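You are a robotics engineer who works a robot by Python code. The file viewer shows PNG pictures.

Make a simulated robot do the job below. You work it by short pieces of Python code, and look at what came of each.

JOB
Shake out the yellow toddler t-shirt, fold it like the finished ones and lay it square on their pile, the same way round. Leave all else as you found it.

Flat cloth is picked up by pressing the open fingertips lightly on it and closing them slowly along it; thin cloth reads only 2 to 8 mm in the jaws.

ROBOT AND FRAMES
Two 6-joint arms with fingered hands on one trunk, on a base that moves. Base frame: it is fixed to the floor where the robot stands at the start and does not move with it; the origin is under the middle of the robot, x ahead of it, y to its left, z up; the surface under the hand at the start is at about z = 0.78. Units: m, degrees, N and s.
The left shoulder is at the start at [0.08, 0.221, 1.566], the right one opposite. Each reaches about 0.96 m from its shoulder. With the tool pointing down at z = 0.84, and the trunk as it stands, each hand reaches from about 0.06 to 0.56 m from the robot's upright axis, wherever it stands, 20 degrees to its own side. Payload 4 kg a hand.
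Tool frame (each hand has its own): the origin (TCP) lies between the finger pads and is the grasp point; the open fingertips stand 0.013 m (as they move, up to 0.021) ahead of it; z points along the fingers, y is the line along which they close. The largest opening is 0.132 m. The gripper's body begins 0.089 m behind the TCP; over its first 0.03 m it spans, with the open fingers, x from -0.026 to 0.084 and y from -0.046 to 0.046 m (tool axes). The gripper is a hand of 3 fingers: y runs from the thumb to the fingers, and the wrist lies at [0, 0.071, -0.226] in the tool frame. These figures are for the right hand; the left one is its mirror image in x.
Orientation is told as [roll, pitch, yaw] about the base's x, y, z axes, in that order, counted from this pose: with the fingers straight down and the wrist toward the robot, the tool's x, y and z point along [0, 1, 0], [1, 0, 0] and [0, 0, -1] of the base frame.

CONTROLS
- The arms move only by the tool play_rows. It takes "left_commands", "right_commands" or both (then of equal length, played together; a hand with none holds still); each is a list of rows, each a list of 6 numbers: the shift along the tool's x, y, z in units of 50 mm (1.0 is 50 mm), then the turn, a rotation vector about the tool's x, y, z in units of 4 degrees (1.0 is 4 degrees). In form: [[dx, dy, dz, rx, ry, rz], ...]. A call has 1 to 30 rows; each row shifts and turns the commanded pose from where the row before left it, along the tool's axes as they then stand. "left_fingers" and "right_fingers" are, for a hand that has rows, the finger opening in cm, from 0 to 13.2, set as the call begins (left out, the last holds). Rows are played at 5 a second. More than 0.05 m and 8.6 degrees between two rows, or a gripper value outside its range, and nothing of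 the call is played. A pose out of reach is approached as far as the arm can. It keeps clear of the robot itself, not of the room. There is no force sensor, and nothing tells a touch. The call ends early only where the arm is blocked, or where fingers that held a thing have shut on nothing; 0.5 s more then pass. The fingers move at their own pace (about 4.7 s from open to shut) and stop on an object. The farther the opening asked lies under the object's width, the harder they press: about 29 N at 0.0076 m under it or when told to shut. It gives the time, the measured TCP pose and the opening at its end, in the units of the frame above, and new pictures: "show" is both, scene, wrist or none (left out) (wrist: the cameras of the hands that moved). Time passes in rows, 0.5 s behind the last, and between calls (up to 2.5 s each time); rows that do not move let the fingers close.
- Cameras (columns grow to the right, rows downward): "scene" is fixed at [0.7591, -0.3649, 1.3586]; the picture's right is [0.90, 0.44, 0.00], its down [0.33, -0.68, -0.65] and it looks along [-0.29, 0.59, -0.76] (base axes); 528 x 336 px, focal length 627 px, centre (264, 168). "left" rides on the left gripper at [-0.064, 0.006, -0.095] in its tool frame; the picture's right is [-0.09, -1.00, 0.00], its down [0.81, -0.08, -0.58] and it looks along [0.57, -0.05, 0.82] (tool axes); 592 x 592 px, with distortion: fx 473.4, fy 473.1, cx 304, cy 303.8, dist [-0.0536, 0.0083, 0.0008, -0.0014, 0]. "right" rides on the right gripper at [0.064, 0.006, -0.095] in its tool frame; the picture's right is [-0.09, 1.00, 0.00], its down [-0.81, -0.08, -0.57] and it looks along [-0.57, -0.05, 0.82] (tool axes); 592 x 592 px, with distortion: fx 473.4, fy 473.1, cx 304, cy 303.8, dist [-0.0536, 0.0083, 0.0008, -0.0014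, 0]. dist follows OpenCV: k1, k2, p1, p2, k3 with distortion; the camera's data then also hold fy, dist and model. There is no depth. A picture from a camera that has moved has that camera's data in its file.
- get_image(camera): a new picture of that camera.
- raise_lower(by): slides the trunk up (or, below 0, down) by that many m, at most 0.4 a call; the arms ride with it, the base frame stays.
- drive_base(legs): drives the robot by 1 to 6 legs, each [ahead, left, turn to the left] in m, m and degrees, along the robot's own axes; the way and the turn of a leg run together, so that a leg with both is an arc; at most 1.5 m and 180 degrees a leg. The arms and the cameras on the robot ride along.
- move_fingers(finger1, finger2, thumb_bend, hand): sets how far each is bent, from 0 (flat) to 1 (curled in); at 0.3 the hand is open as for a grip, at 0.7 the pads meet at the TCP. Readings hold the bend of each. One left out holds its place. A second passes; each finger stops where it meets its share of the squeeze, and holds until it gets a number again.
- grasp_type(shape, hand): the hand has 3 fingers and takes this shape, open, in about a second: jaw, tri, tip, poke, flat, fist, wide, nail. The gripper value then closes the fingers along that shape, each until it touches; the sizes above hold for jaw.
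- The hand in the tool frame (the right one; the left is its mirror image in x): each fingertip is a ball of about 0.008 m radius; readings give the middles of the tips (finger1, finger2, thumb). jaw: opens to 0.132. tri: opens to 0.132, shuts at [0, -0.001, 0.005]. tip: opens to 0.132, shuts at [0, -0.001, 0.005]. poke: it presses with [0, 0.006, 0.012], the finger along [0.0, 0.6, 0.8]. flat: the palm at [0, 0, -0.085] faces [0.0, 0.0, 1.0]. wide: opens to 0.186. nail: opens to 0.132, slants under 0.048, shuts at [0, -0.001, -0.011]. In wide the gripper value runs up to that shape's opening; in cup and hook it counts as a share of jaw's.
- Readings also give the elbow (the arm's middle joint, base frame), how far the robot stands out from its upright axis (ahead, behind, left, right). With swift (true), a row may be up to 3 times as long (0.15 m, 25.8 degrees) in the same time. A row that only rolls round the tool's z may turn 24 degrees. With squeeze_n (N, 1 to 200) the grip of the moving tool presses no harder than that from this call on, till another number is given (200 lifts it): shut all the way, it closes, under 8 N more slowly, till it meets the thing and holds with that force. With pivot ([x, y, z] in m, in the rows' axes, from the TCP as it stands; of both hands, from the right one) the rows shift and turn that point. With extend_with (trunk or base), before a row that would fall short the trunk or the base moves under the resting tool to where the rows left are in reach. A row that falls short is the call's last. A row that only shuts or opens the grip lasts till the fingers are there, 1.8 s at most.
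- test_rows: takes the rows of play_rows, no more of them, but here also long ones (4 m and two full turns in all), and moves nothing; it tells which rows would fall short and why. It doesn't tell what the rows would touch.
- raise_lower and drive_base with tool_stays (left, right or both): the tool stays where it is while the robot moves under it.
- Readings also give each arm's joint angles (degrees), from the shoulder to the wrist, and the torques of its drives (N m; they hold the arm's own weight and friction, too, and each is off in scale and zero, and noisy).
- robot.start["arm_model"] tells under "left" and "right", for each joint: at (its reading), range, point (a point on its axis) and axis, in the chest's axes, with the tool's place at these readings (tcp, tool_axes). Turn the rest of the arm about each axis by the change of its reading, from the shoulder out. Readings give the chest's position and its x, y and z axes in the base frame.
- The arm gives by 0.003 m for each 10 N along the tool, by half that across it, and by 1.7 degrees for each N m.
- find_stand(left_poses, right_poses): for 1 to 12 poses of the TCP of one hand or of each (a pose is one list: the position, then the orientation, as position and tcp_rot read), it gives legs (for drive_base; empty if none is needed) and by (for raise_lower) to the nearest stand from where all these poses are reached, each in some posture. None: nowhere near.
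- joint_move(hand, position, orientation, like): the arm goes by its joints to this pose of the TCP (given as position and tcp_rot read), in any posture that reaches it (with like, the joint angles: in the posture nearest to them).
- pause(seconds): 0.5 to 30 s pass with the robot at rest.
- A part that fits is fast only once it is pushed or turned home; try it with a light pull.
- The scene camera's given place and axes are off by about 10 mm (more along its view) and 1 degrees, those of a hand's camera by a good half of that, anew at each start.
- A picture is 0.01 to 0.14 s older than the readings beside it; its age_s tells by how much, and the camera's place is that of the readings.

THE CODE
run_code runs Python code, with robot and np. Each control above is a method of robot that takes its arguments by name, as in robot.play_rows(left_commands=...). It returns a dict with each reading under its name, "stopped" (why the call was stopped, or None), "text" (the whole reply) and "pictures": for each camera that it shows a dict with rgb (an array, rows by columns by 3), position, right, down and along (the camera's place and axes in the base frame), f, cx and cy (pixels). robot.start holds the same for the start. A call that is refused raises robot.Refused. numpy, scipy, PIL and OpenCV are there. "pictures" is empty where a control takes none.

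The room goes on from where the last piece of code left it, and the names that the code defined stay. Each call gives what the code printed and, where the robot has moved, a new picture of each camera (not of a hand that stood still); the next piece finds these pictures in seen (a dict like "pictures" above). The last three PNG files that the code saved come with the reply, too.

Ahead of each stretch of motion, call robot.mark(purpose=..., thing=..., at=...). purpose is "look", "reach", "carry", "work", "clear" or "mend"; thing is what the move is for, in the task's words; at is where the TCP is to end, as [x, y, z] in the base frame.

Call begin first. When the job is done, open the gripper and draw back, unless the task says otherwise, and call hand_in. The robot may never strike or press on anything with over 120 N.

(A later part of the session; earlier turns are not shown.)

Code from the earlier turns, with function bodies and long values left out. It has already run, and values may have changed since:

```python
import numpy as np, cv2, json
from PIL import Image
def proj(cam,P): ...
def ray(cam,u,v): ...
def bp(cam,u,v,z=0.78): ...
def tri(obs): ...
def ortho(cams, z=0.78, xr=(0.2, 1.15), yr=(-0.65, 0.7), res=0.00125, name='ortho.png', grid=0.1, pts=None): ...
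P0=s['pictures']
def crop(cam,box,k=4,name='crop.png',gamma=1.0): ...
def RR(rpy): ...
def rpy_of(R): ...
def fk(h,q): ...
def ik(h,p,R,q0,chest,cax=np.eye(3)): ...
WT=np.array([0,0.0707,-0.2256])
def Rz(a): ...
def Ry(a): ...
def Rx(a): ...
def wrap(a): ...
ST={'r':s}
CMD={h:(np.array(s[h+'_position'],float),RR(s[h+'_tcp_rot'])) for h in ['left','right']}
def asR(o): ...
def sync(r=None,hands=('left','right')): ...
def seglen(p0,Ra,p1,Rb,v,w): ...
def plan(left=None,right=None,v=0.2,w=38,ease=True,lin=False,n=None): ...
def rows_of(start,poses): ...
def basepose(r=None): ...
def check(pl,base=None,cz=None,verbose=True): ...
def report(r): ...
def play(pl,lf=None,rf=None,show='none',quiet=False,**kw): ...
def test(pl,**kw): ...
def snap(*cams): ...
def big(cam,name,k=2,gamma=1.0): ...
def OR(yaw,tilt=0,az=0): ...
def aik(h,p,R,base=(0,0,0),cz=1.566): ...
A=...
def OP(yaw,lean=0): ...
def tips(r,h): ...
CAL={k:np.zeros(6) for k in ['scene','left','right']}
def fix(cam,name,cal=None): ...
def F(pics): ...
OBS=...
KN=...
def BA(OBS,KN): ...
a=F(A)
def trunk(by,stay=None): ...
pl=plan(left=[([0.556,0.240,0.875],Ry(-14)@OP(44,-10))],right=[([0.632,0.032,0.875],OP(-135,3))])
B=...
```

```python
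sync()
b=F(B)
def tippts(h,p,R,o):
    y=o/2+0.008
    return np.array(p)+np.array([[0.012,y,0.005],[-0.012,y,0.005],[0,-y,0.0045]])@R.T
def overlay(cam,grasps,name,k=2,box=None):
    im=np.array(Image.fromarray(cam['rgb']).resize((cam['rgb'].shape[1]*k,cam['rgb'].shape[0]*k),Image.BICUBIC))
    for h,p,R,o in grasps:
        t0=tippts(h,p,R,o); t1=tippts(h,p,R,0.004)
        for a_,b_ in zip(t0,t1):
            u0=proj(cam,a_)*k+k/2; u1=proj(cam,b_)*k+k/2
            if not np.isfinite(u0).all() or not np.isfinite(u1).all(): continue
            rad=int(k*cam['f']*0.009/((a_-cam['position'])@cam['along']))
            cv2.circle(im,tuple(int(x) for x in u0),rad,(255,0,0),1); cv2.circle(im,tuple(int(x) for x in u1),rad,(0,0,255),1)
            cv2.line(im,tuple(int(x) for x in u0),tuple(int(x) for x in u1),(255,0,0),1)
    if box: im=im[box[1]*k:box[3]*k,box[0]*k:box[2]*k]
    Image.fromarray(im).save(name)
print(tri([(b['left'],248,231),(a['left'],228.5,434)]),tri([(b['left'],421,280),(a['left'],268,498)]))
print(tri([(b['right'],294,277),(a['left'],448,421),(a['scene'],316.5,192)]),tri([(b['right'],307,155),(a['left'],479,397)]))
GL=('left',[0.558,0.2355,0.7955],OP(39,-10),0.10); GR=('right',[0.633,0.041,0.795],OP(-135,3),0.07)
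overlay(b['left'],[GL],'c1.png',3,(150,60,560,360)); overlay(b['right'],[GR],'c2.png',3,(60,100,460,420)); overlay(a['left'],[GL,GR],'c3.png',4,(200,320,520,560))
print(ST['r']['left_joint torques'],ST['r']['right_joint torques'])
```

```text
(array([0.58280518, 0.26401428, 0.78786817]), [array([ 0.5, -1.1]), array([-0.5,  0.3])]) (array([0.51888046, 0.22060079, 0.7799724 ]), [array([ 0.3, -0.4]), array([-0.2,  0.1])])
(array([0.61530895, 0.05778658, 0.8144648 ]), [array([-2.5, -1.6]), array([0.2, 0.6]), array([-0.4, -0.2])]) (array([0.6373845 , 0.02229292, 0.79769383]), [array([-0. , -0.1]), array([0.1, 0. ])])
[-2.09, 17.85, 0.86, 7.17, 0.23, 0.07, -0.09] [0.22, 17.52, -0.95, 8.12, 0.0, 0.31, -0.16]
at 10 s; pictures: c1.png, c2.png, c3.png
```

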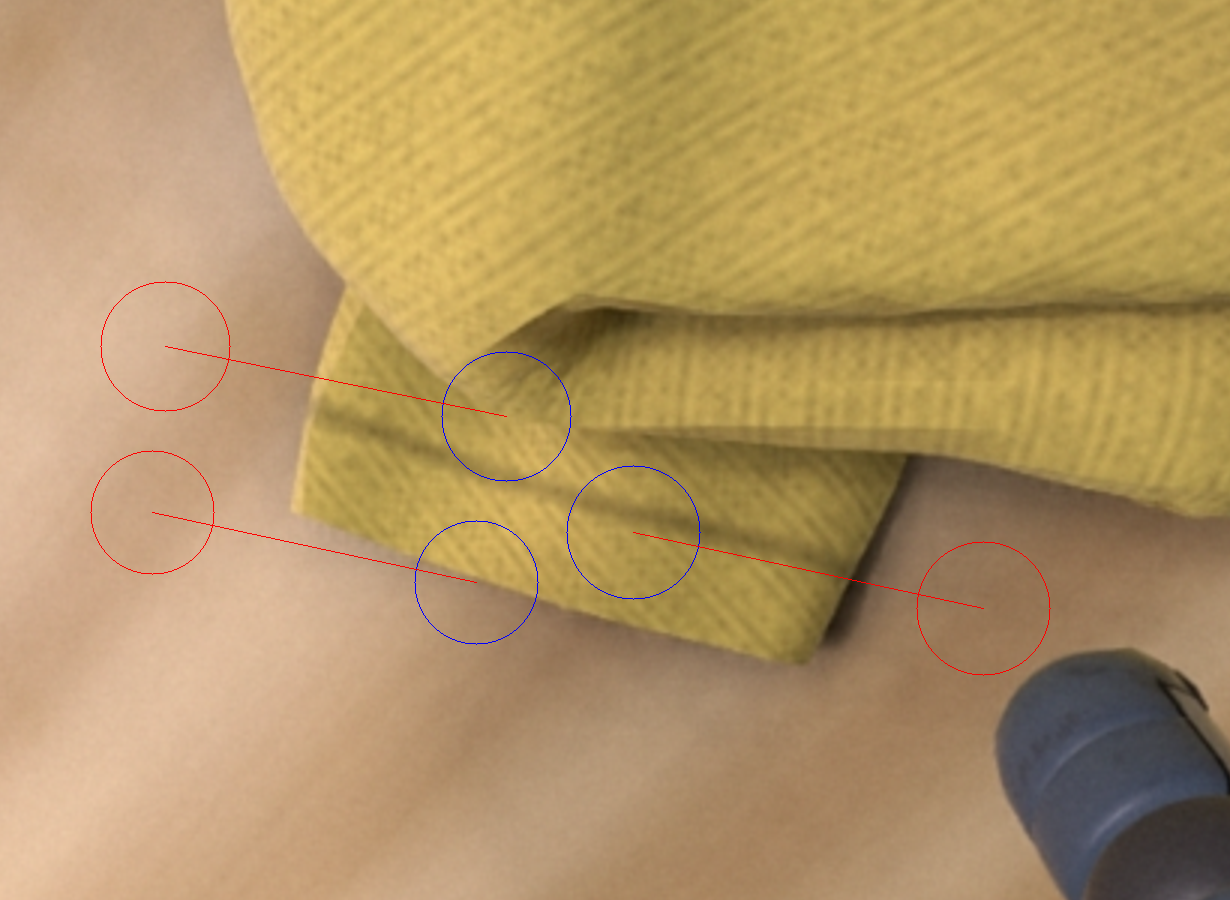

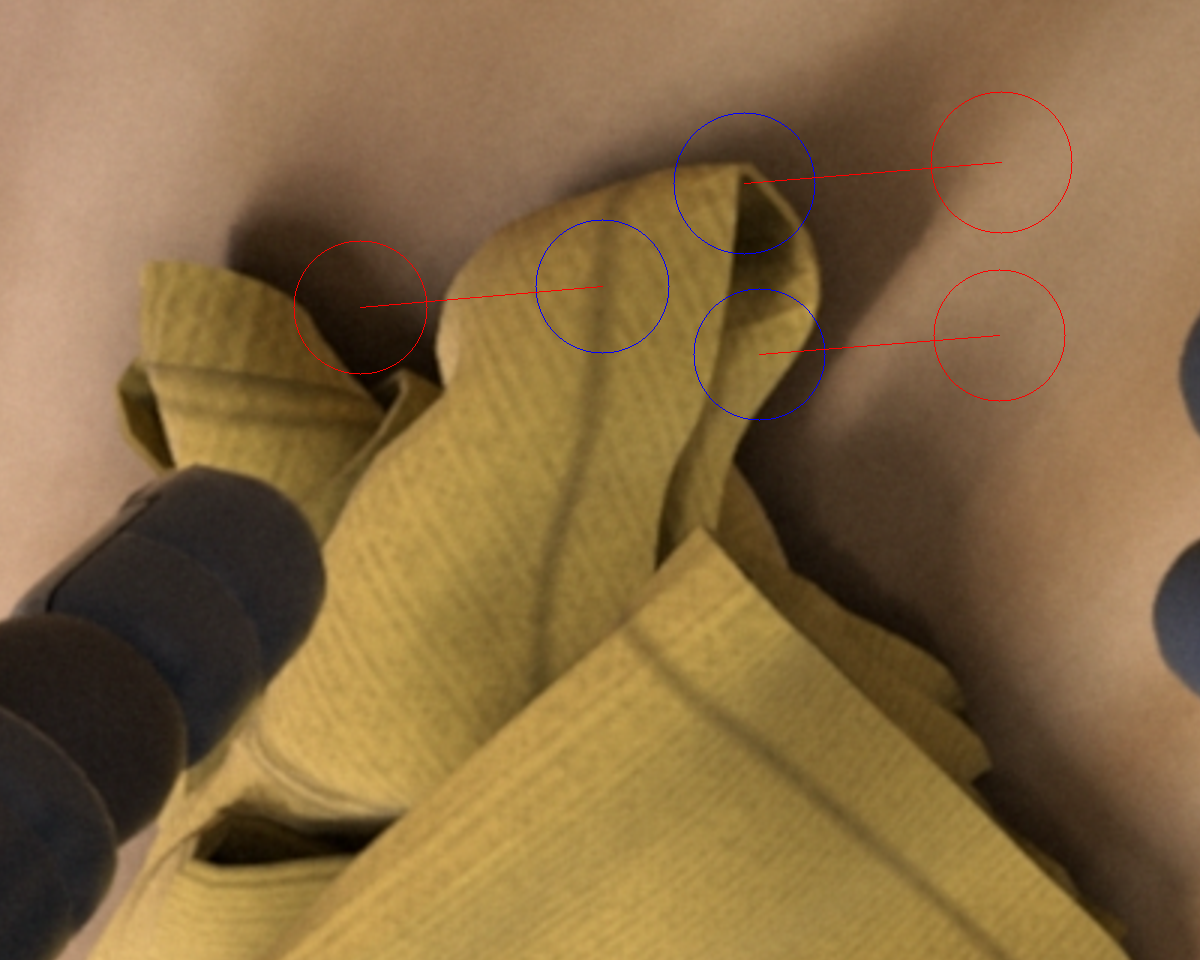

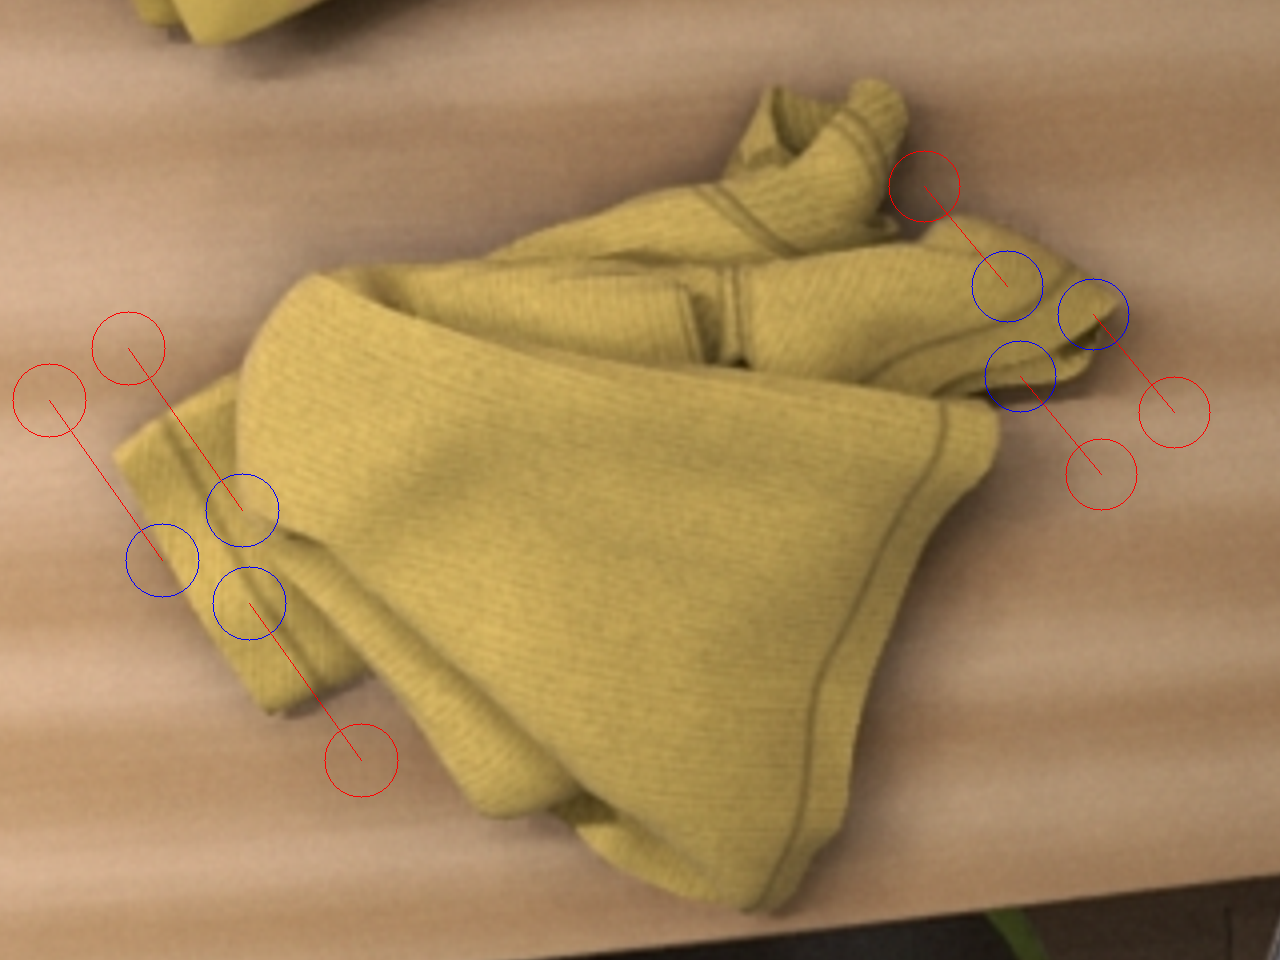

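```python
def hold(n,hands=('left','right')): return {h:[CMD[h]]*n for h in hands}
pl=plan(left=[([0.556,0.240,0.83],Ry(-4)@OP(40,-8)),([0.5575,0.2365,0.7945],OP(39,-7))],right=[([0.632,0.040,0.83],OP(-135,3)),([0.632,0.0425,0.794],OP(-135,3))],v=[0.12,0.07])
if check(pl)>1:
    r=play(pl); print(r['left_joint torques'],r['right_joint torques'])
    r=play(hold(17),lf=0,rf=0,show='both'); print(r['left_joint torques'],r['right_joint torques']); print(r['left_fingertips'],r['right_fingertips'])
```

```text
left 6 rows; min margin 3.4 at 1 [  11.   17.    0.   71.   29. -112.   30.] end [   9.   26.    0.   48.   25. -106.   28.]
right 6 rows; min margin 20.5 at 0 [-23.  25.   0.  62.  15. -49. 151.] end [-24.  31.   0.  40.  20. -34. 145.]
t 11.4 stopped None base [0.0015, 0.0018, 0.1] cz 1.4701
  left [0.5584, 0.2354, 0.7953] [-7.1, -0.1, 39.0] open 0.1003 err mm [ 0.9 -1.1  0.8] q [8.8, 26.4, 0.0, 47.7, 24.9, -106.1, 27.5]
  right [0.632, 0.043, 0.7949] [2.9, -0.1, -134.7] open 0.069 err mm [0.  0.5 0.9] q [-24.2, 31.7, 0.0, 39.0, 20.6, -33.6, 144.4]
[-1.93, 21.52, 0.7, 5.87, 0.15, 0.05, -0.2] [0.71, 18.44, -0.54, 6.51, -0.06, 0.18, -0.05]
t 19.0 stopped None base [0.0015, 0.0018, 0.1] cz 1.47
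  left [0.5585, 0.2351, 0.7968] [-7.3, -0.1, 38.9] open 0.0 err mm [ 1.  -1.4  2.3] q [8.9, 26.3, 0.0, 48.1, 25.0, -106.4, 27.5]
  right [0.6317, 0.0425, 0.7952] [2.9, 0.0, -134.7] open 0.0 err mm [-0.3 -0.   1.2] q [-24.2, 31.6, 0.0, 39.1, 20.7, -33.7, 144.3]
[-1.12, 19.51, 0.78, 5.06, -0.25, 0.19, -0.07] [0.18, 18.21, -0.72, 6.2, 0.01, 0.27, -0.06]
[[-0.0118, 0.013, 0.0093], [0.012, 0.0143, 0.0011], [0.0002, 0.0037, -0.0001]] [[0.0127, -0.0003, 0.0053], [-0.0123, 0.0072, 0.0061], [0.0, -0.0024, 0.0043]]
at 19 s; pictures: scene, right, left
```

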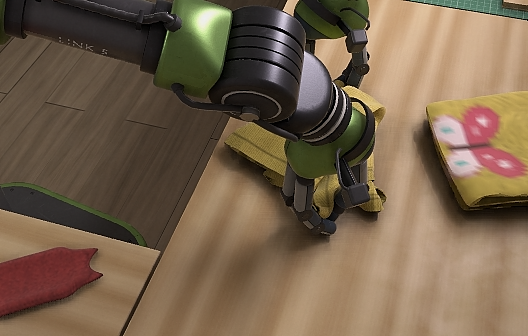

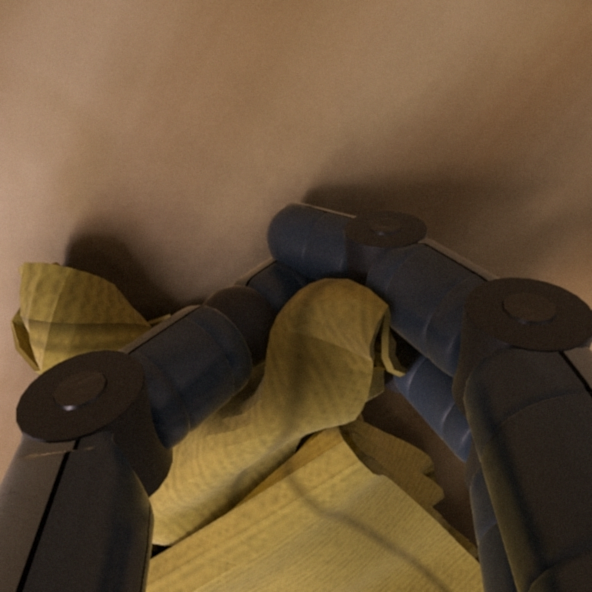

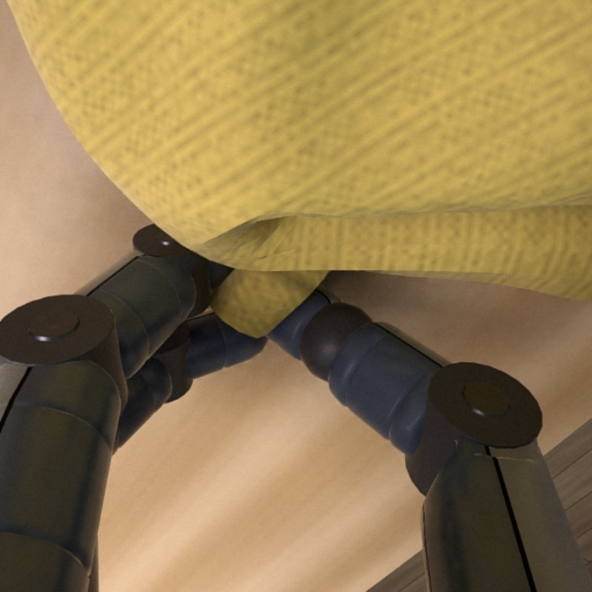

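```python
robot.mark(purpose='carry',thing='the yellow t-shirt, by its sleeves',at=[0.55,0.26,0.84])
pl=plan(left=[([0.548,0.258,0.84],Ry(-6)@OP(42,-8))],right=[([0.636,0.018,0.84],OP(-133,5))],v=0.08)
if check(pl)>1:
    r=play(pl,show='both'); print(r['left_fingertips'],r['right_fingertips'])
```

```text
left 5 rows; min margin 2.1 at 4 [  12.   17.    0.   70.   28. -113.   30.] end [  12.   17.    0.   70.   28. -113.   30.]
right 5 rows; min margin 26.4 at 1 [-23.  28.   0.  48.  19. -39. 146.] end [-22.  25.   0.  58.  17. -46. 145.]
t 20.6 stopped None base [0.0015, 0.0018, 0.1] cz 1.47
  left [0.5496, 0.2567, 0.8401] [-12.2, -4.5, 42.2] open 0.0 err mm [ 1.6 -1.3  0.1] q [12.6, 17.0, 0.0, 70.1, 27.6, -112.5, 29.6]
  right [0.6358, 0.0186, 0.8402] [4.8, 0.0, -132.8] open 0.0 err mm [-0.2  0.6  0.2] q [-22.1, 25.5, 0.0, 57.2, 17.5, -45.3, 144.9]
[[-0.0119, 0.0119, 0.01], [0.0126, 0.0243, 0.0033], [0.0, 0.0036, 0.0017]] [[0.0113, -0.001, 0.0042], [-0.0123, 0.0072, 0.0061], [0.0, -0.0024, 0.0043]]
at 21 s; pictures: scene, right, left
```

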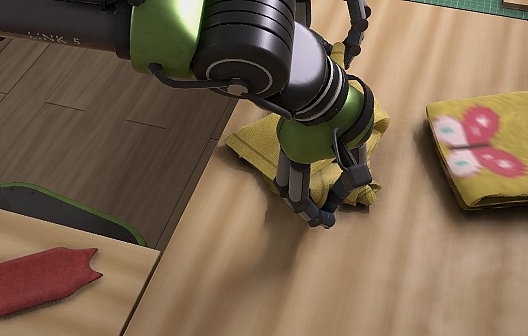

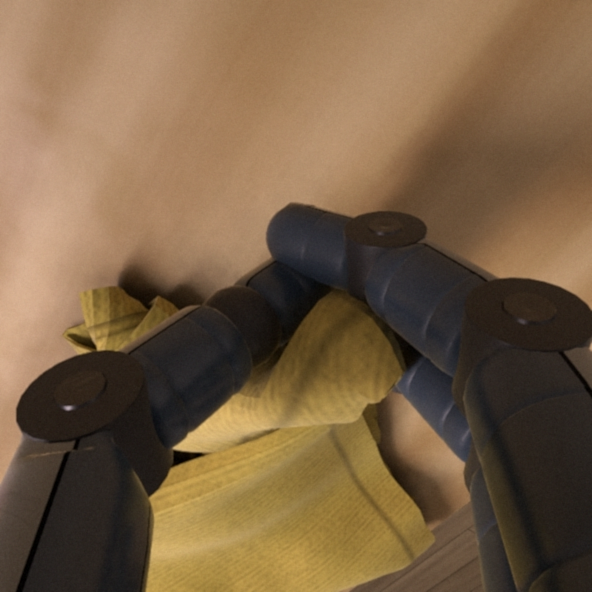

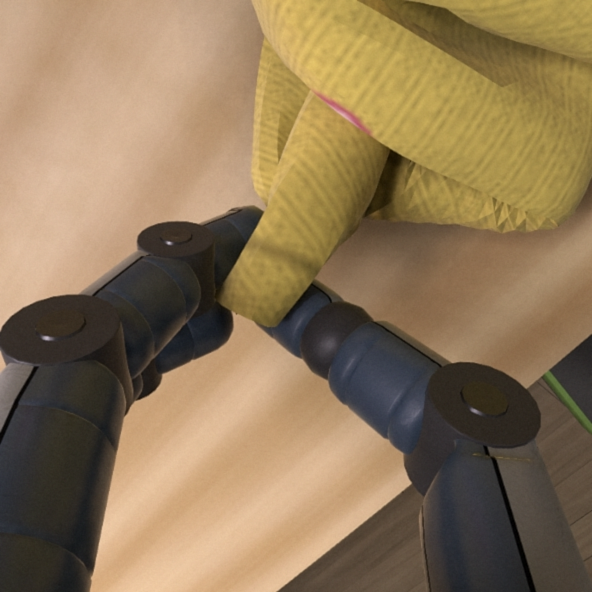

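```python
robot.mark(purpose='work',thing='lift and shake out the yellow t-shirt',at=[0.60,0.15,1.22])
pl=plan(left=[([0.56,0.245,0.97],Ry(-28)@OP(52,-8)),([0.60,0.165,1.22],Ry(-58)@OP(62,-5))],
        right=[([0.62,-0.015,0.97],Ry(-8)@OP(-130,5)),([0.61,-0.125,1.22],Ry(-38)@OP(-122,5))],v=0.13)
if check(pl)>1:
    r=play(pl,show='both'); print(r['left_fingertips'],r['right_fingertips'])
```

```text
left 17 rows; min margin 1.4 at 1 [  13.   12.    0.   83.   31. -114.   33.] end [   2.   10.    0.  133.   39. -101.   61.]
right 17 rows; min margin 15.5 at 16 [ -7.  13.   0. 132.  25. -78. 126.] end [ -7.  13.   0. 132.  25. -78. 126.]
t 24.8 stopped None base [0.0015, 0.0018, 0.1] cz 1.47
  left [0.5999, 0.1632, 1.2208] [-60.2, -23.4, 74.3] open 0.0 err mm [-0.1 -1.8  0.8] q [2.5, 8.9, 0.0, 133.4, 39.4, -100.1, 59.9]
  right [0.6102, -0.1258, 1.2202] [38.6, 19.1, -115.9] open 0.0 err mm [ 0.2 -0.8  0.2] q [-7.3, 12.1, 0.0, 131.6, 24.8, -77.7, 125.4]
[[-0.0119, 0.0119, 0.01], [0.0126, 0.0243, 0.0033], [0.0006, 0.0051, 0.0006]] [[0.0117, -0.0017, 0.0038], [-0.0123, 0.0072, 0.0061], [0.0001, -0.0014, 0.003]]
at 25 s; pictures: scene, right, left
```

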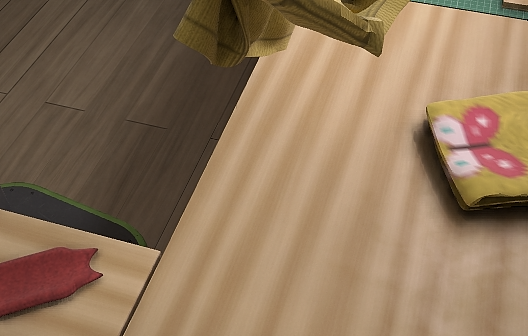

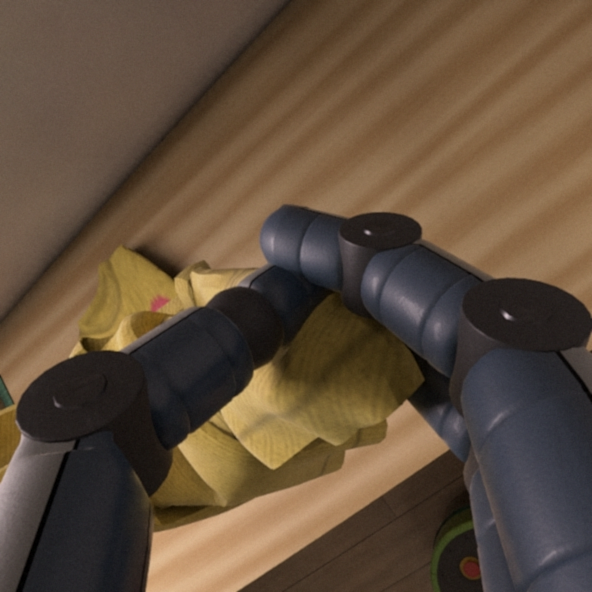

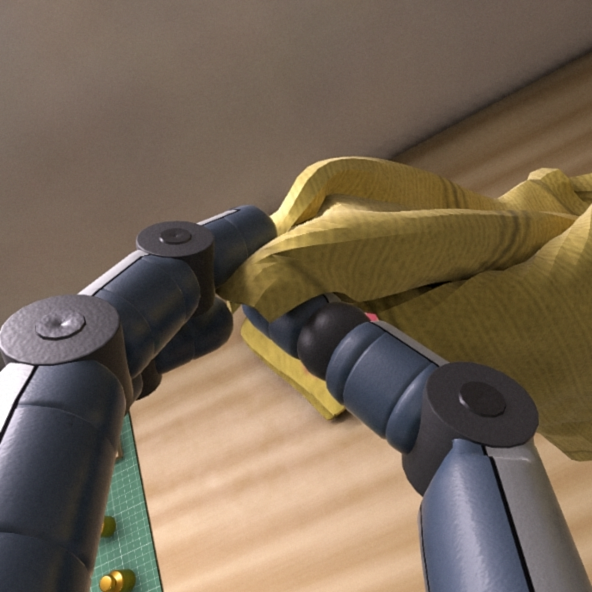

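```python
C=F(r['pictures'])
def bpx(cam,u,v,x):
    d=ray(cam,u,v); return cam['position']+d*(x-cam['position'][0])/d[0]
for uv in [(380,56),(220,66),(175,33),(408,2),(290,25)]:
    print(uv,[bpx(C['scene'],*uv,x).round(3) for x in (0.55,0.6,0.65)])
crop(C['scene'],(150,0,430,90),4,'c1.png',0.7); big(C['left'],'c2.png',2,0.8); big(C['right'],'c3.png',2,0.8)
```

```text
(380, 56) [array([0.55 , 0.561, 0.617]), array([0.6  , 0.332, 0.8  ]), array([0.65 , 0.102, 0.983])]
(220, 66) [array([ 0.55 , -0.02 ,  1.027]), array([ 0.6  , -0.105,  1.108]), array([ 0.65 , -0.19 ,  1.189])]
(175, 33) [array([ 0.55 , -0.076,  1.097]), array([ 0.6  , -0.147,  1.16 ]), array([ 0.65 , -0.218,  1.224])]
(408, 2) [array([0.55 , 0.731, 0.63 ]), array([0.6  , 0.459, 0.81 ]), array([0.65 , 0.187, 0.99 ])]
(290, 25) [array([0.55 , 0.123, 0.973]), array([0.6  , 0.002, 1.067]), array([ 0.65 , -0.118,  1.162])]
at 25 s; pictures: c1.png, c2.png, c3.png
```

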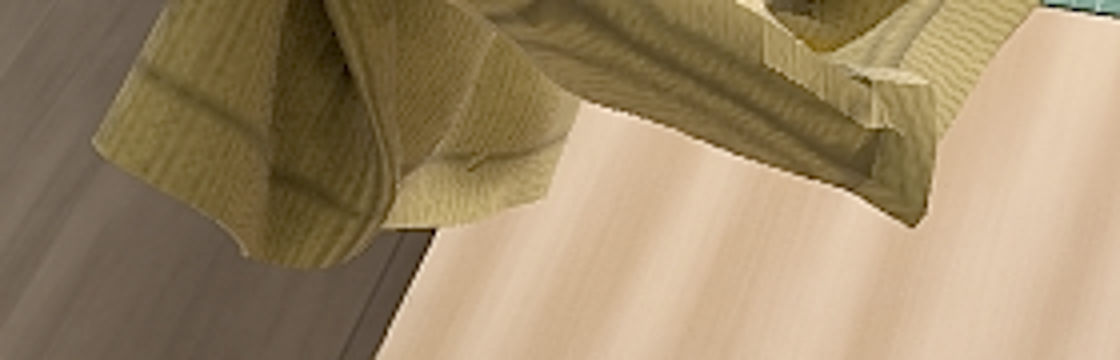

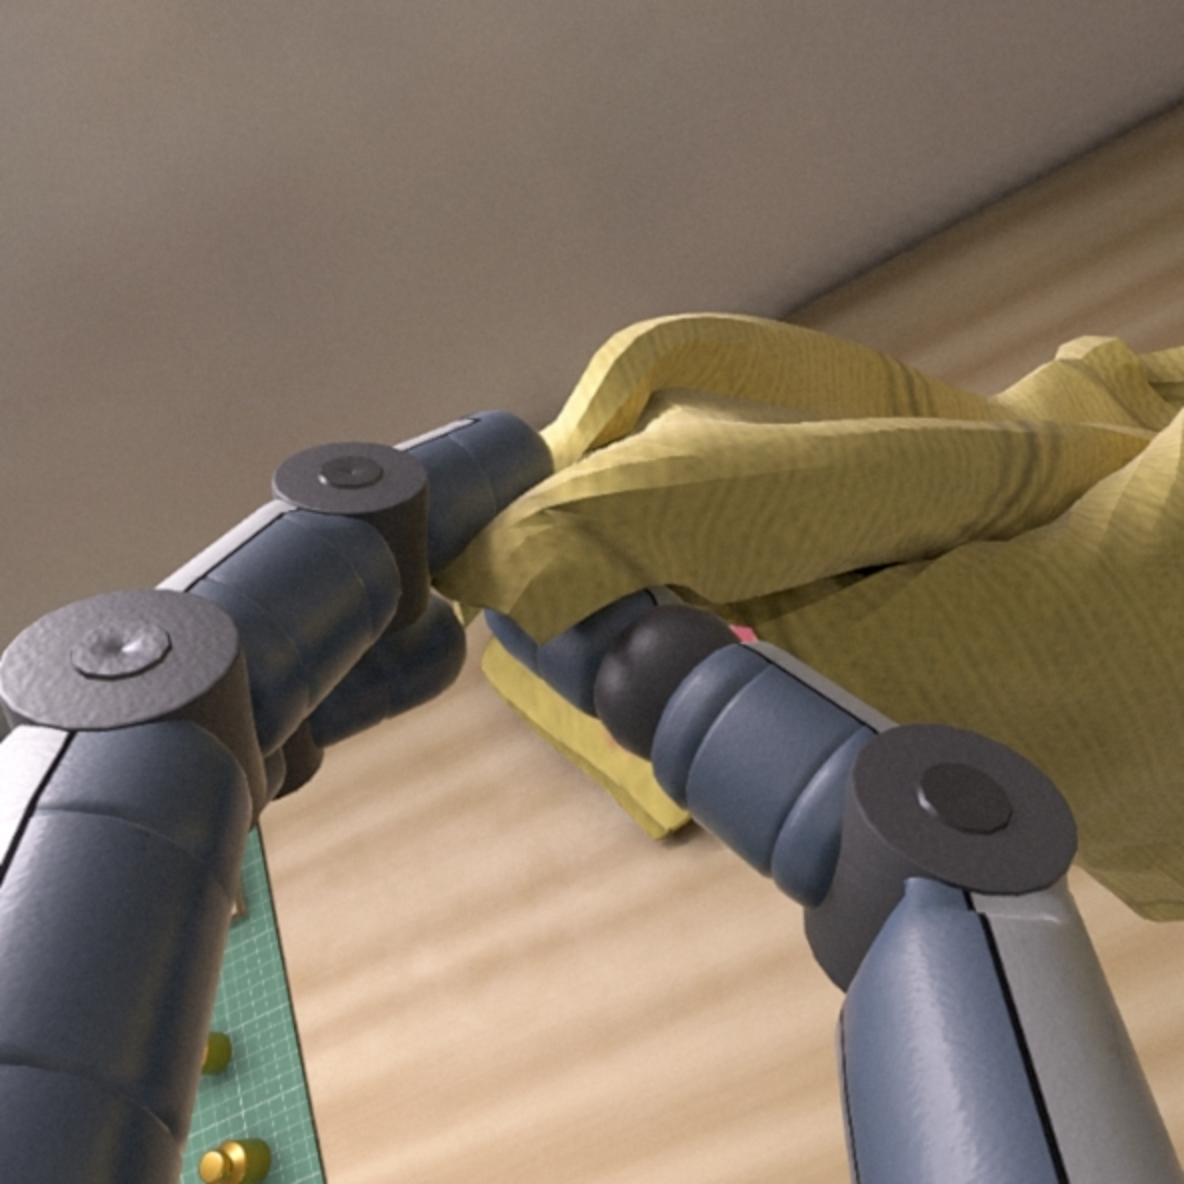

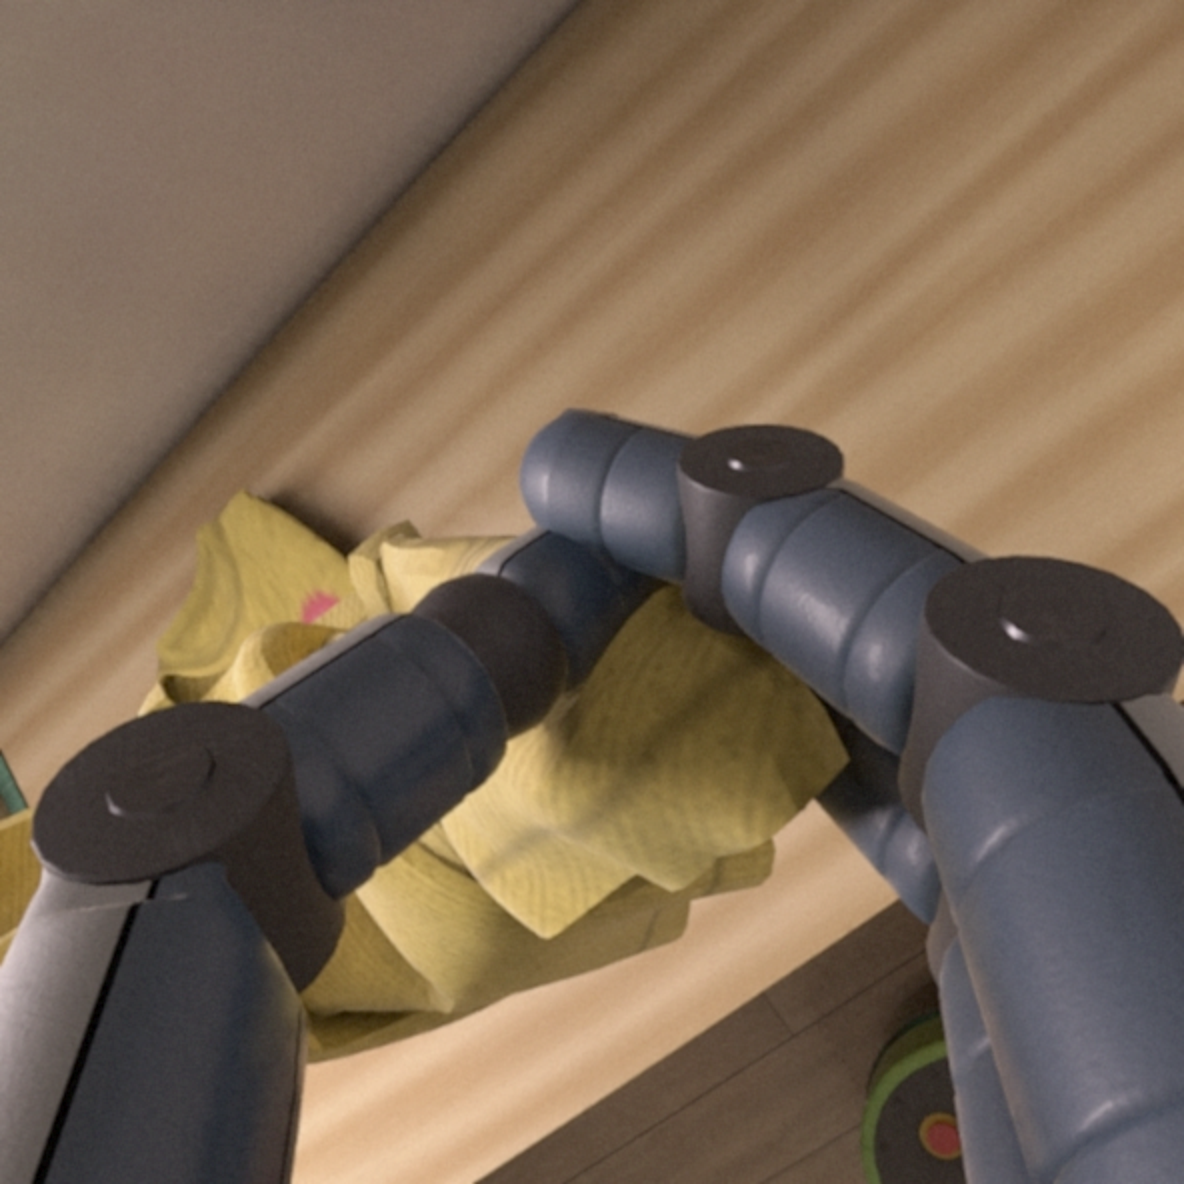

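```python
pL=np.array(ST['r']['left_position'])
for uv in [(340,215),(510,235),(450,190),(545,172),(590,210),(570,455),(440,290)]:
    d=ray(C['left'],*uv); c=C['left']['position']
    print(uv,[(c+d*t).round(3).tolist() for t in (0.12,0.16,0.2,0.26,0.34)])
print(C['left']['position'])
pR=np.array(ST['r']['right_position'])
for uv in [(385,430),(342,462),(155,528),(200,262),(272,468),(140,315),(3,420)]:
    d=ray(C['right'],*uv); c=C['right']['position']
    print(uv,[(c+d*t).round(3).tolist() for t in (0.12,0.16,0.2,0.26,0.34,0.42)])
print(tri([(C['right'],385,432),(C['scene'],175,35)]),tri([(C['right'],200,262),(C['scene'],380,56)]))
```

```text
(340, 215) [[0.618, 0.148, 1.225], [0.643, 0.15, 1.193], [0.667, 0.152, 1.162], [0.705, 0.155, 1.115], [0.754, 0.16, 1.052]]
(510, 235) [[0.6, 0.113, 1.217], [0.619, 0.103, 1.183], [0.638, 0.093, 1.149], [0.666, 0.078, 1.098], [0.704, 0.059, 1.031]]
(450, 190) [[0.614, 0.122, 1.223], [0.637, 0.115, 1.192], [0.661, 0.108, 1.16], [0.696, 0.098, 1.112], [0.742, 0.084, 1.049]]
(545, 172) [[0.608, 0.102, 1.225], [0.629, 0.089, 1.194], [0.65, 0.075, 1.163], [0.682, 0.055, 1.117], [0.725, 0.028, 1.055]]
(590, 210) [[0.597, 0.097, 1.221], [0.615, 0.081, 1.189], [0.633, 0.066, 1.156], [0.659, 0.043, 1.108], [0.695, 0.013, 1.043]]
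(570, 455) [[0.553, 0.119, 1.201], [0.556, 0.111, 1.162], [0.559, 0.103, 1.123], [0.563, 0.091, 1.064], [0.569, 0.075, 0.986]]
(440, 290) [[0.596, 0.132, 1.211], [0.613, 0.128, 1.175], [0.631, 0.125, 1.139], [0.657, 0.12, 1.086], [0.691, 0.113, 1.014]]
[0.54360246 0.14233261 1.31855104]
(385, 430) [[0.573, -0.124, 1.21], [0.57, -0.112, 1.172], [0.566, -0.101, 1.134], [0.561, -0.083, 1.077], [0.554, -0.06, 1.001], [0.547, -0.036, 0.925]]
(342, 462) [[0.571, -0.112, 1.215], [0.567, -0.097, 1.178], [0.563, -0.081, 1.142], [0.557, -0.057, 1.087], [0.549, -0.026, 1.014], [0.541, 0.005, 0.941]]
(155, 528) [[0.579, -0.075, 1.239], [0.577, -0.047, 1.211], [0.576, -0.019, 1.182], [0.573, 0.023, 1.14], [0.57, 0.079, 1.083], [0.567, 0.135, 1.026]]
(200, 262) [[0.63, -0.108, 1.227], [0.645, -0.091, 1.194], [0.661, -0.074, 1.161], [0.684, -0.048, 1.112], [0.715, -0.014, 1.047], [0.746, 0.02, 0.981]]
(272, 468) [[0.578, -0.098, 1.221], [0.576, -0.078, 1.187], [0.574, -0.057, 1.153], [0.572, -0.027, 1.101], [0.568, 0.014, 1.032], [0.565, 0.055, 0.964]]
(140, 315) [[0.624, -0.091, 1.234], [0.638, -0.069, 1.204], [0.652, -0.046, 1.174], [0.672, -0.012, 1.129], [0.699, 0.033, 1.069], [0.727, 0.078, 1.009]]
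(3, 420) [[0.614, -0.065, 1.257], [0.624, -0.034, 1.234], [0.634, -0.002, 1.211], [0.649, 0.045, 1.177], [0.669, 0.108, 1.132], [0.689, 0.17, 1.087]]
(array([ 0.56299721, -0.09383384,  1.11154464]), [array([1.4, 0.5]), array([ 1. , -0.3])]) (array([ 0.68469588, -0.04769168,  1.10551757]), [array([5.7, 1.3]), array([ 4.1, -3.2])])
at 25 s; pictures: none, as the robot has not moved
```

```python
RL=Ry(-60)@OP(62,-5); RRt=Ry(-42)@OP(-122,5)
pl=plan(left=[([0.63,0.178,1.20],RL)],right=[([0.63,-0.170,1.20],RRt)],v=0.08)
def offs(seq):
    return {h:[(CMD[h][0]+np.array(o,float),CMD[h][1]) for o in seq] for h in CMD}
if check(pl)>1:
    r=play(pl,quiet=True)
    seq=[[0.01,0,0.10],[0.01,0,0.10],[-0.01,0,-0.03],[-0.01,0,-0.03],[0.01,0,0.10],[0.01,0,0.10],[-0.01,0,-0.03],[-0.01,0,-0.03],[0.01,0,0.10],[0.01,0,0.10],[0,0,-0.02],[0,0,-0.02],[0,0,-0.02],[0,0,-0.02]]
    pl=offs(seq)
    if check(pl)>1:
        r=play(pl,swift=True,show='both'); print(r['left_fingertips'],r['right_fingertips'])
```

```text
left 5 rows; min margin 14.6 at 0 [   2.   10.    0.  132.   39. -100.   60.] end [  4.  10.   0. 127.  40. -95.  55.]
right 5 rows; min margin 15.8 at 0 [ -6.  12.   0. 131.  25. -77. 125.] end [  0.  10.   0. 128.  33. -71. 116.]
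left 14 rows; min margin 7.3 at 0 [   4.   24.    0.  129.   42. -108.   66.] end [  4.   8.   0. 125.  40. -93.  52.]
right 14 rows; min margin 16.4 at 0 [  0.  24.   0. 131.  31. -86. 125.] end [  0.   7.   0. 127.  33. -68. 114.]
t 31.3 stopped None base [0.0014, 0.0018, 0.1] cz 1.47
  left [0.6298, 0.1764, 1.1808] [-61.8, -24.0, 74.9] open 0.0 err mm [-0.2 -1.6  0.8] q [4.4, 7.3, 0.0, 125.5, 39.8, -92.4, 51.8]
  right [0.63, -0.1715, 1.1799] [42.3, 20.9, -114.7] open 0.0 err mm [ 0.  -1.5 -0.1] q [0.2, 7.1, 0.0, 126.6, 33.9, -68.1, 113.8]
[[-0.0119, 0.0119, 0.01], [0.0121, 0.0224, 0.0037], [0.0003, 0.0041, 0.0003]] [[0.0117, -0.0017, 0.0038], [-0.0123, 0.0072, 0.0061], [0.0001, -0.0014, 0.003]]
at 31 s; pictures: scene, right, left
```

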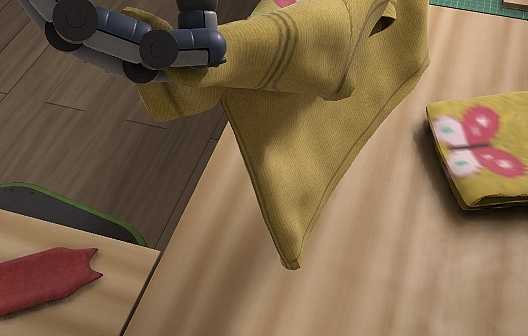

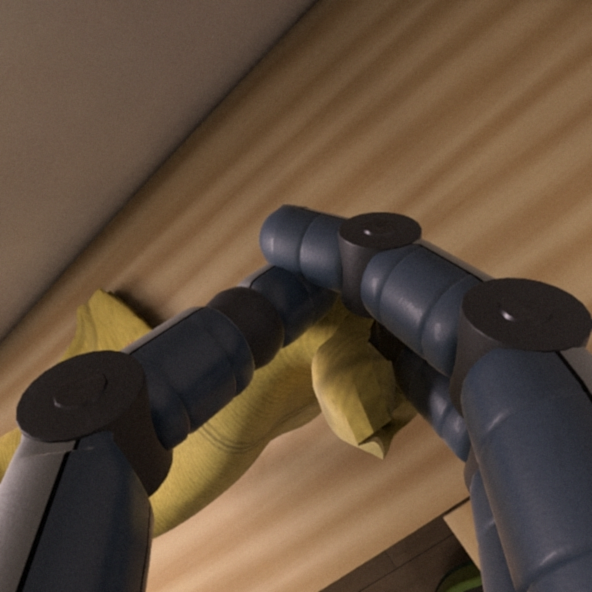

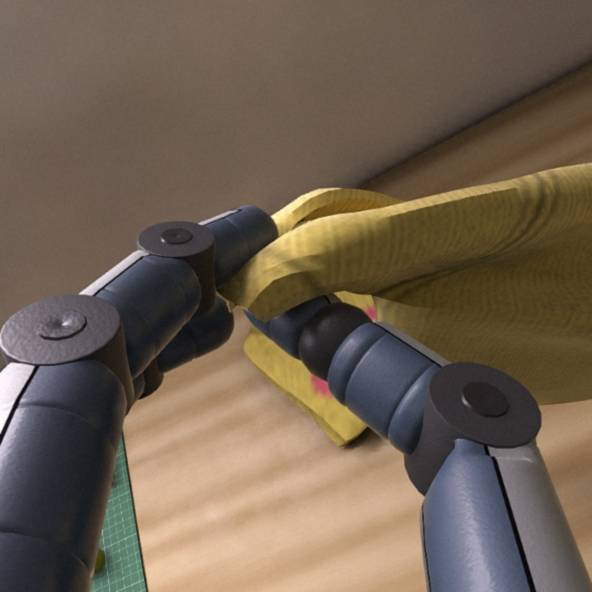

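```python
C=F(r['pictures'])
crop(C['scene'],(100,0,450,290),4,'c1.png',0.8)
for uv in [(291,268),(428,60),(222,95),(345,98),(380,32),(285,3),(270,60)]:
    print(uv,[bpx(C['scene'],*uv,x).round(3).tolist() for x in (0.61,0.63,0.65,0.67)])
print(proj(C['scene'],ST['r']['right_position']),proj(C['scene'],ST['r']['left_position']))
```

```text
(291, 268) [[0.61, 0.008, 0.726], [0.63, -0.044, 0.815], [0.65, -0.097, 0.904], [0.67, -0.149, 0.993]]
(428, 60) [[0.61, 0.776, 0.472], [0.63, 0.614, 0.597], [0.65, 0.453, 0.722], [0.67, 0.291, 0.847]]
(222, 95) [[0.61, -0.122, 1.102], [0.63, -0.156, 1.138], [0.65, -0.19, 1.173], [0.67, -0.224, 1.209]]
(345, 98) [[0.61, 0.145, 0.88], [0.63, 0.073, 0.947], [0.65, 0.001, 1.014], [0.67, -0.071, 1.081]]
(380, 32) [[0.61, 0.262, 0.89], [0.63, 0.174, 0.956], [0.65, 0.085, 1.021], [0.67, -0.003, 1.087]]
(285, 3) [[0.61, -0.032, 1.11], [0.63, -0.079, 1.145], [0.65, -0.125, 1.179], [0.67, -0.172, 1.213]]
(270, 60) [[0.61, -0.055, 1.079], [0.63, -0.098, 1.118], [0.65, -0.142, 1.157], [0.67, -0.185, 1.195]]
[200.67788812  44.93494749] [ 421.39738019 -210.62282095]
at 31 s; pictures: c1.png
```

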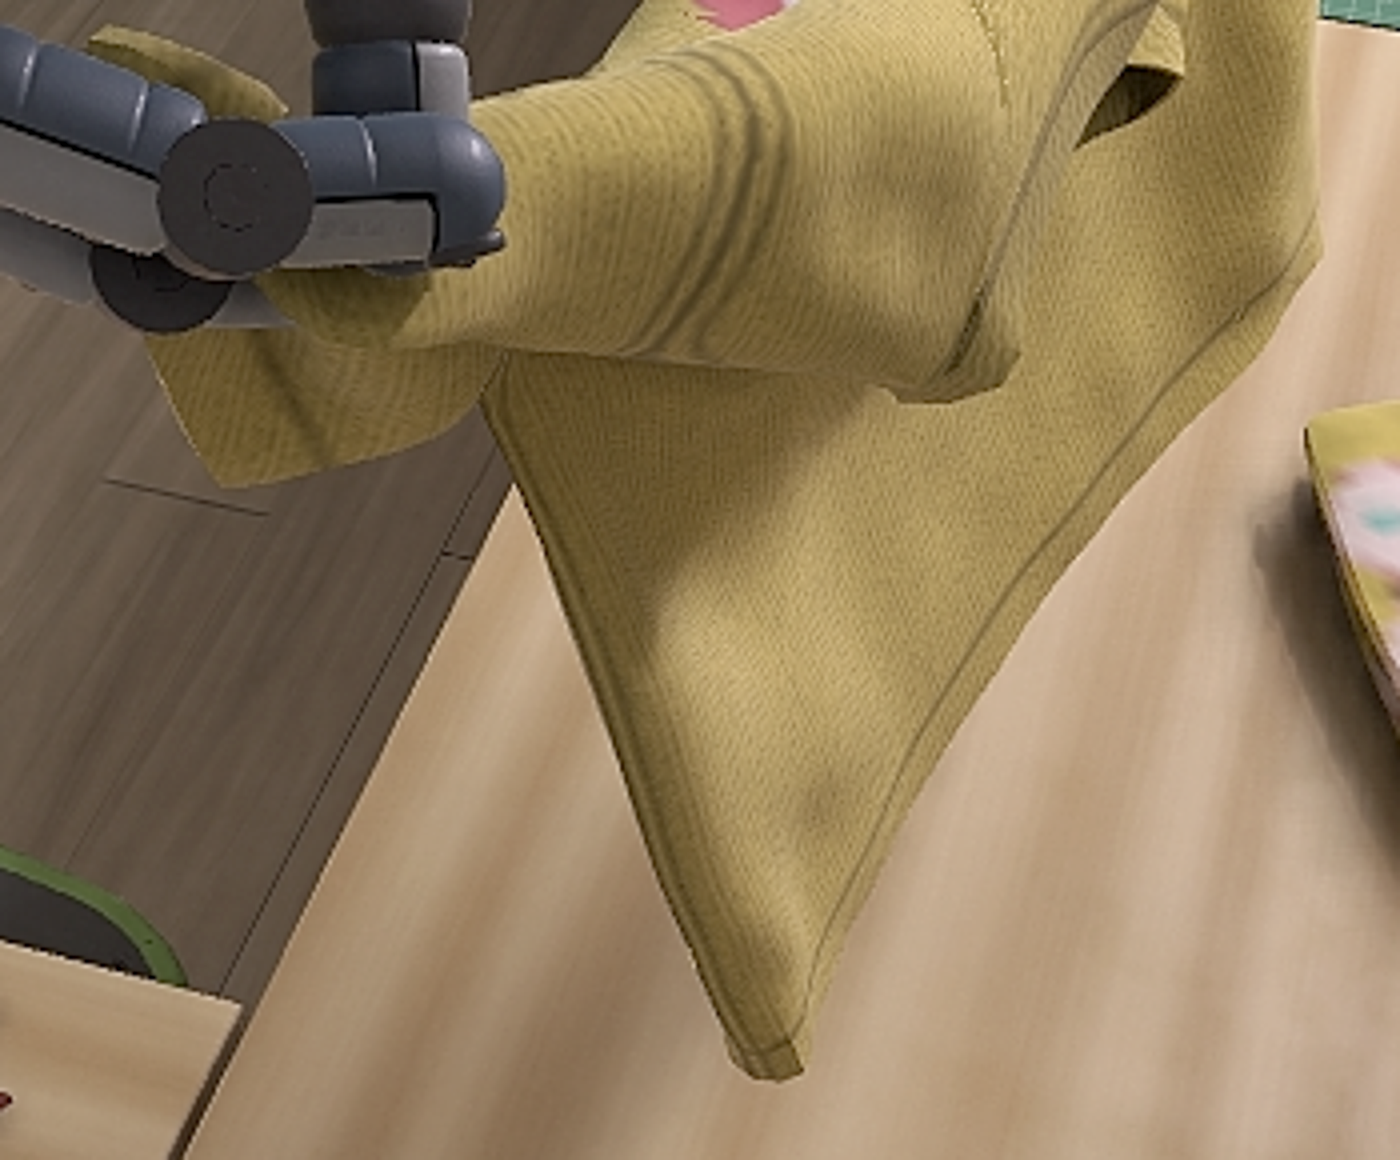

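```python
D0=snap(); D=F(D0)
Image.fromarray(np.hstack([D['left']['rgb'],D['right']['rgb']])).save('c2.png')
crop(D['scene'],(100,0,450,336),3,'c1.png',0.8)
for uv in [(291,268),(428,60)]:
    d=ray(D['scene'],*uv); c=D['scene']['position']
    for z in (0.85,0.9,0.95,1.0):
        P=c+d*(z-c[2])/d[2]; print(uv,P.round(3),proj(D['left'],P).round(0),proj(D['right'],P).round(0))
```

```text
(291, 268) [ 0.638 -0.065  0.85 ] [729. 376.] [353. 383.]
(291, 268) [ 0.649 -0.094  0.9  ] [793. 325.] [357. 359.]
(291, 268) [ 0.66  -0.124  0.95 ] [ nan 261.] [363. 327.]
(291, 268) [ 0.672 -0.153  1.   ] [ nan 175.] [370. 284.]
(428, 60) [0.67  0.287 0.85 ] [303. 463.] [ 98. 492.]
(428, 60) [0.678 0.223 0.9  ] [353. 423.] [ 98. 474.]
(428, 60) [0.686 0.158 0.95 ] [419. 370.] [ 97. 452.]
(428, 60) [0.694 0.093 1.   ] [507. 298.] [ 97. 422.]
at 33 s; pictures: c2.png, c1.png
```

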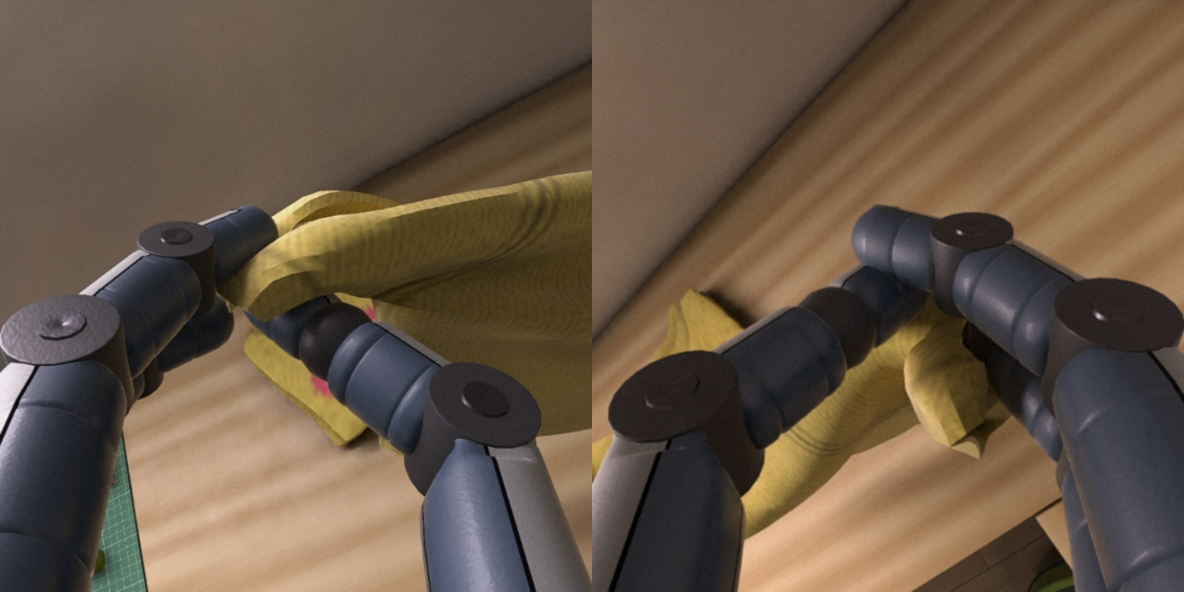

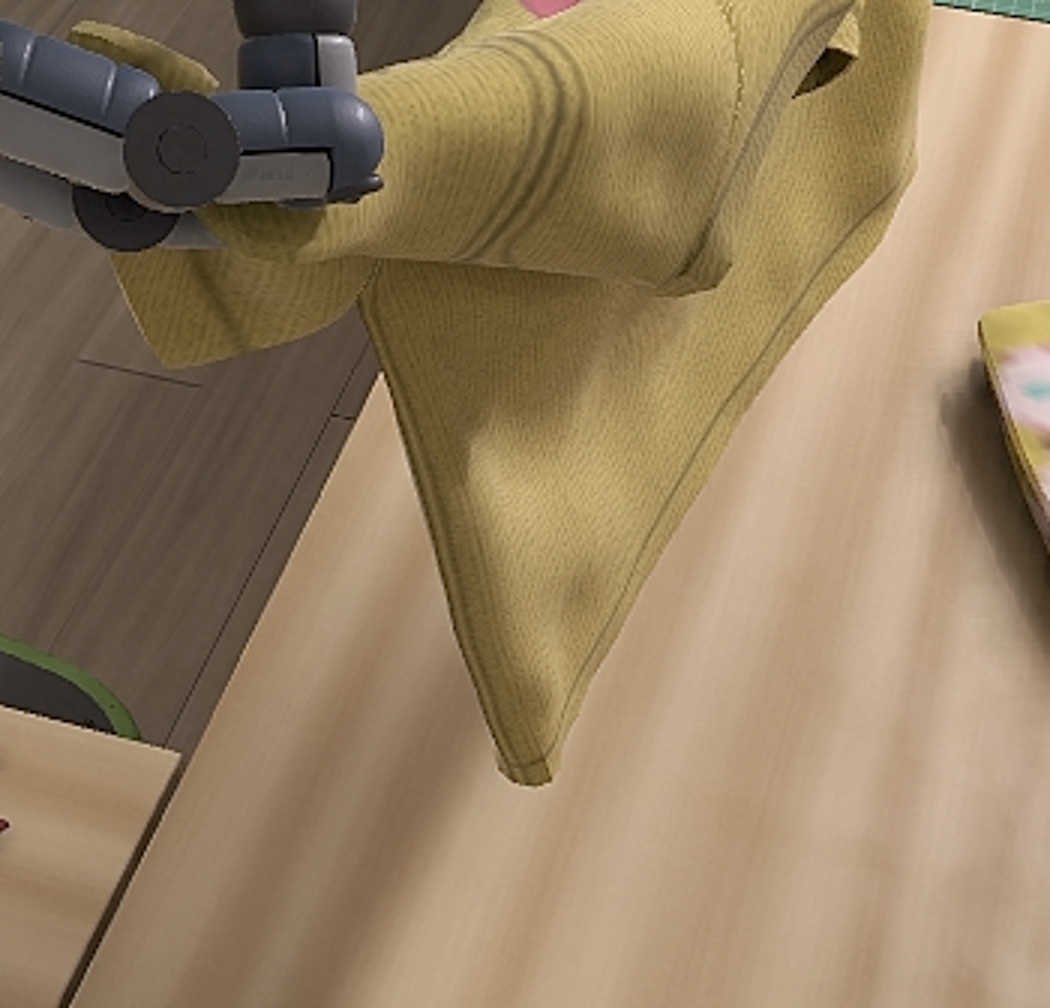

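```python
print(tri([(A['right'],461,318),(P0['right'],228,498)]))  # bin rim corner
th=np.radians(8); U=np.array([np.cos(th),np.sin(th),0]); NL=np.array([-np.sin(th),np.cos(th),0])
T0=np.array([0.612,-0.095,0]); hw=0.181
def pair(d,z,w=hw): 
    c=T0+d*U+[0,0,z]; return c+w*NL,c-w*NL
RL2=OR(80,55,0); RR2=OR(-98,52,-6)
WP=[(0.14,1.10),(0.275,1.075),(0.265,1.025),(0.12,0.895),(0.0,0.825)]
Ls=[];Rs=[]
for i,(d,z) in enumerate(WP):
    l,rr=pair(d,z); Ls.append((l,[Ry(-60)@OP(70,-3),OR(78,60),OR(78,60),RL2,RL2][i])); Rs.append((rr,[Ry(-50)@OP(-112,3),OR(-105,58),OR(-105,58),RR2,RR2][i]))
sv=dict(CMD)
for h in CMD: CMD[h]=(CMD[h][0]+[0,0,-0.08],CMD[h][1])
pl=plan(left=Ls,right=Rs,v=[0.18,0.18,0.12,0.15,0.12]); ok=check(pl,cz=1.39)
CMD.update(sv)
print(Rs[-1][0]+Rs[-1][1]@WT, Ls[-1][0]+Ls[-1][1]@WT, Rs[1][0]+Rs[1][1]@WT)
```

```text
(array([ 0.49757505, -0.3780086 ,  0.82868107]), [array([-0. , -3.2]), array([-2.7,  0.9])])
left 24 rows; min margin 22.6 at 0 [  2.   8.   0. 124.  38. -91.  54.] end [-12.  -7.   0.  96.  44. -46.  52.]
right 24 rows; min margin 22.8 at 0 [  3.   9.   0. 124.  36. -69. 111.] end [ 16.   0.   0.  87.  63. -56.  45.]
[ 0.4470461  -0.32465115  0.95613957] [0.40905072 0.15386443 0.96445551] [ 0.70849767 -0.30425687  1.17903177]
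at 33 s; pictures: none, as the robot has not moved
```

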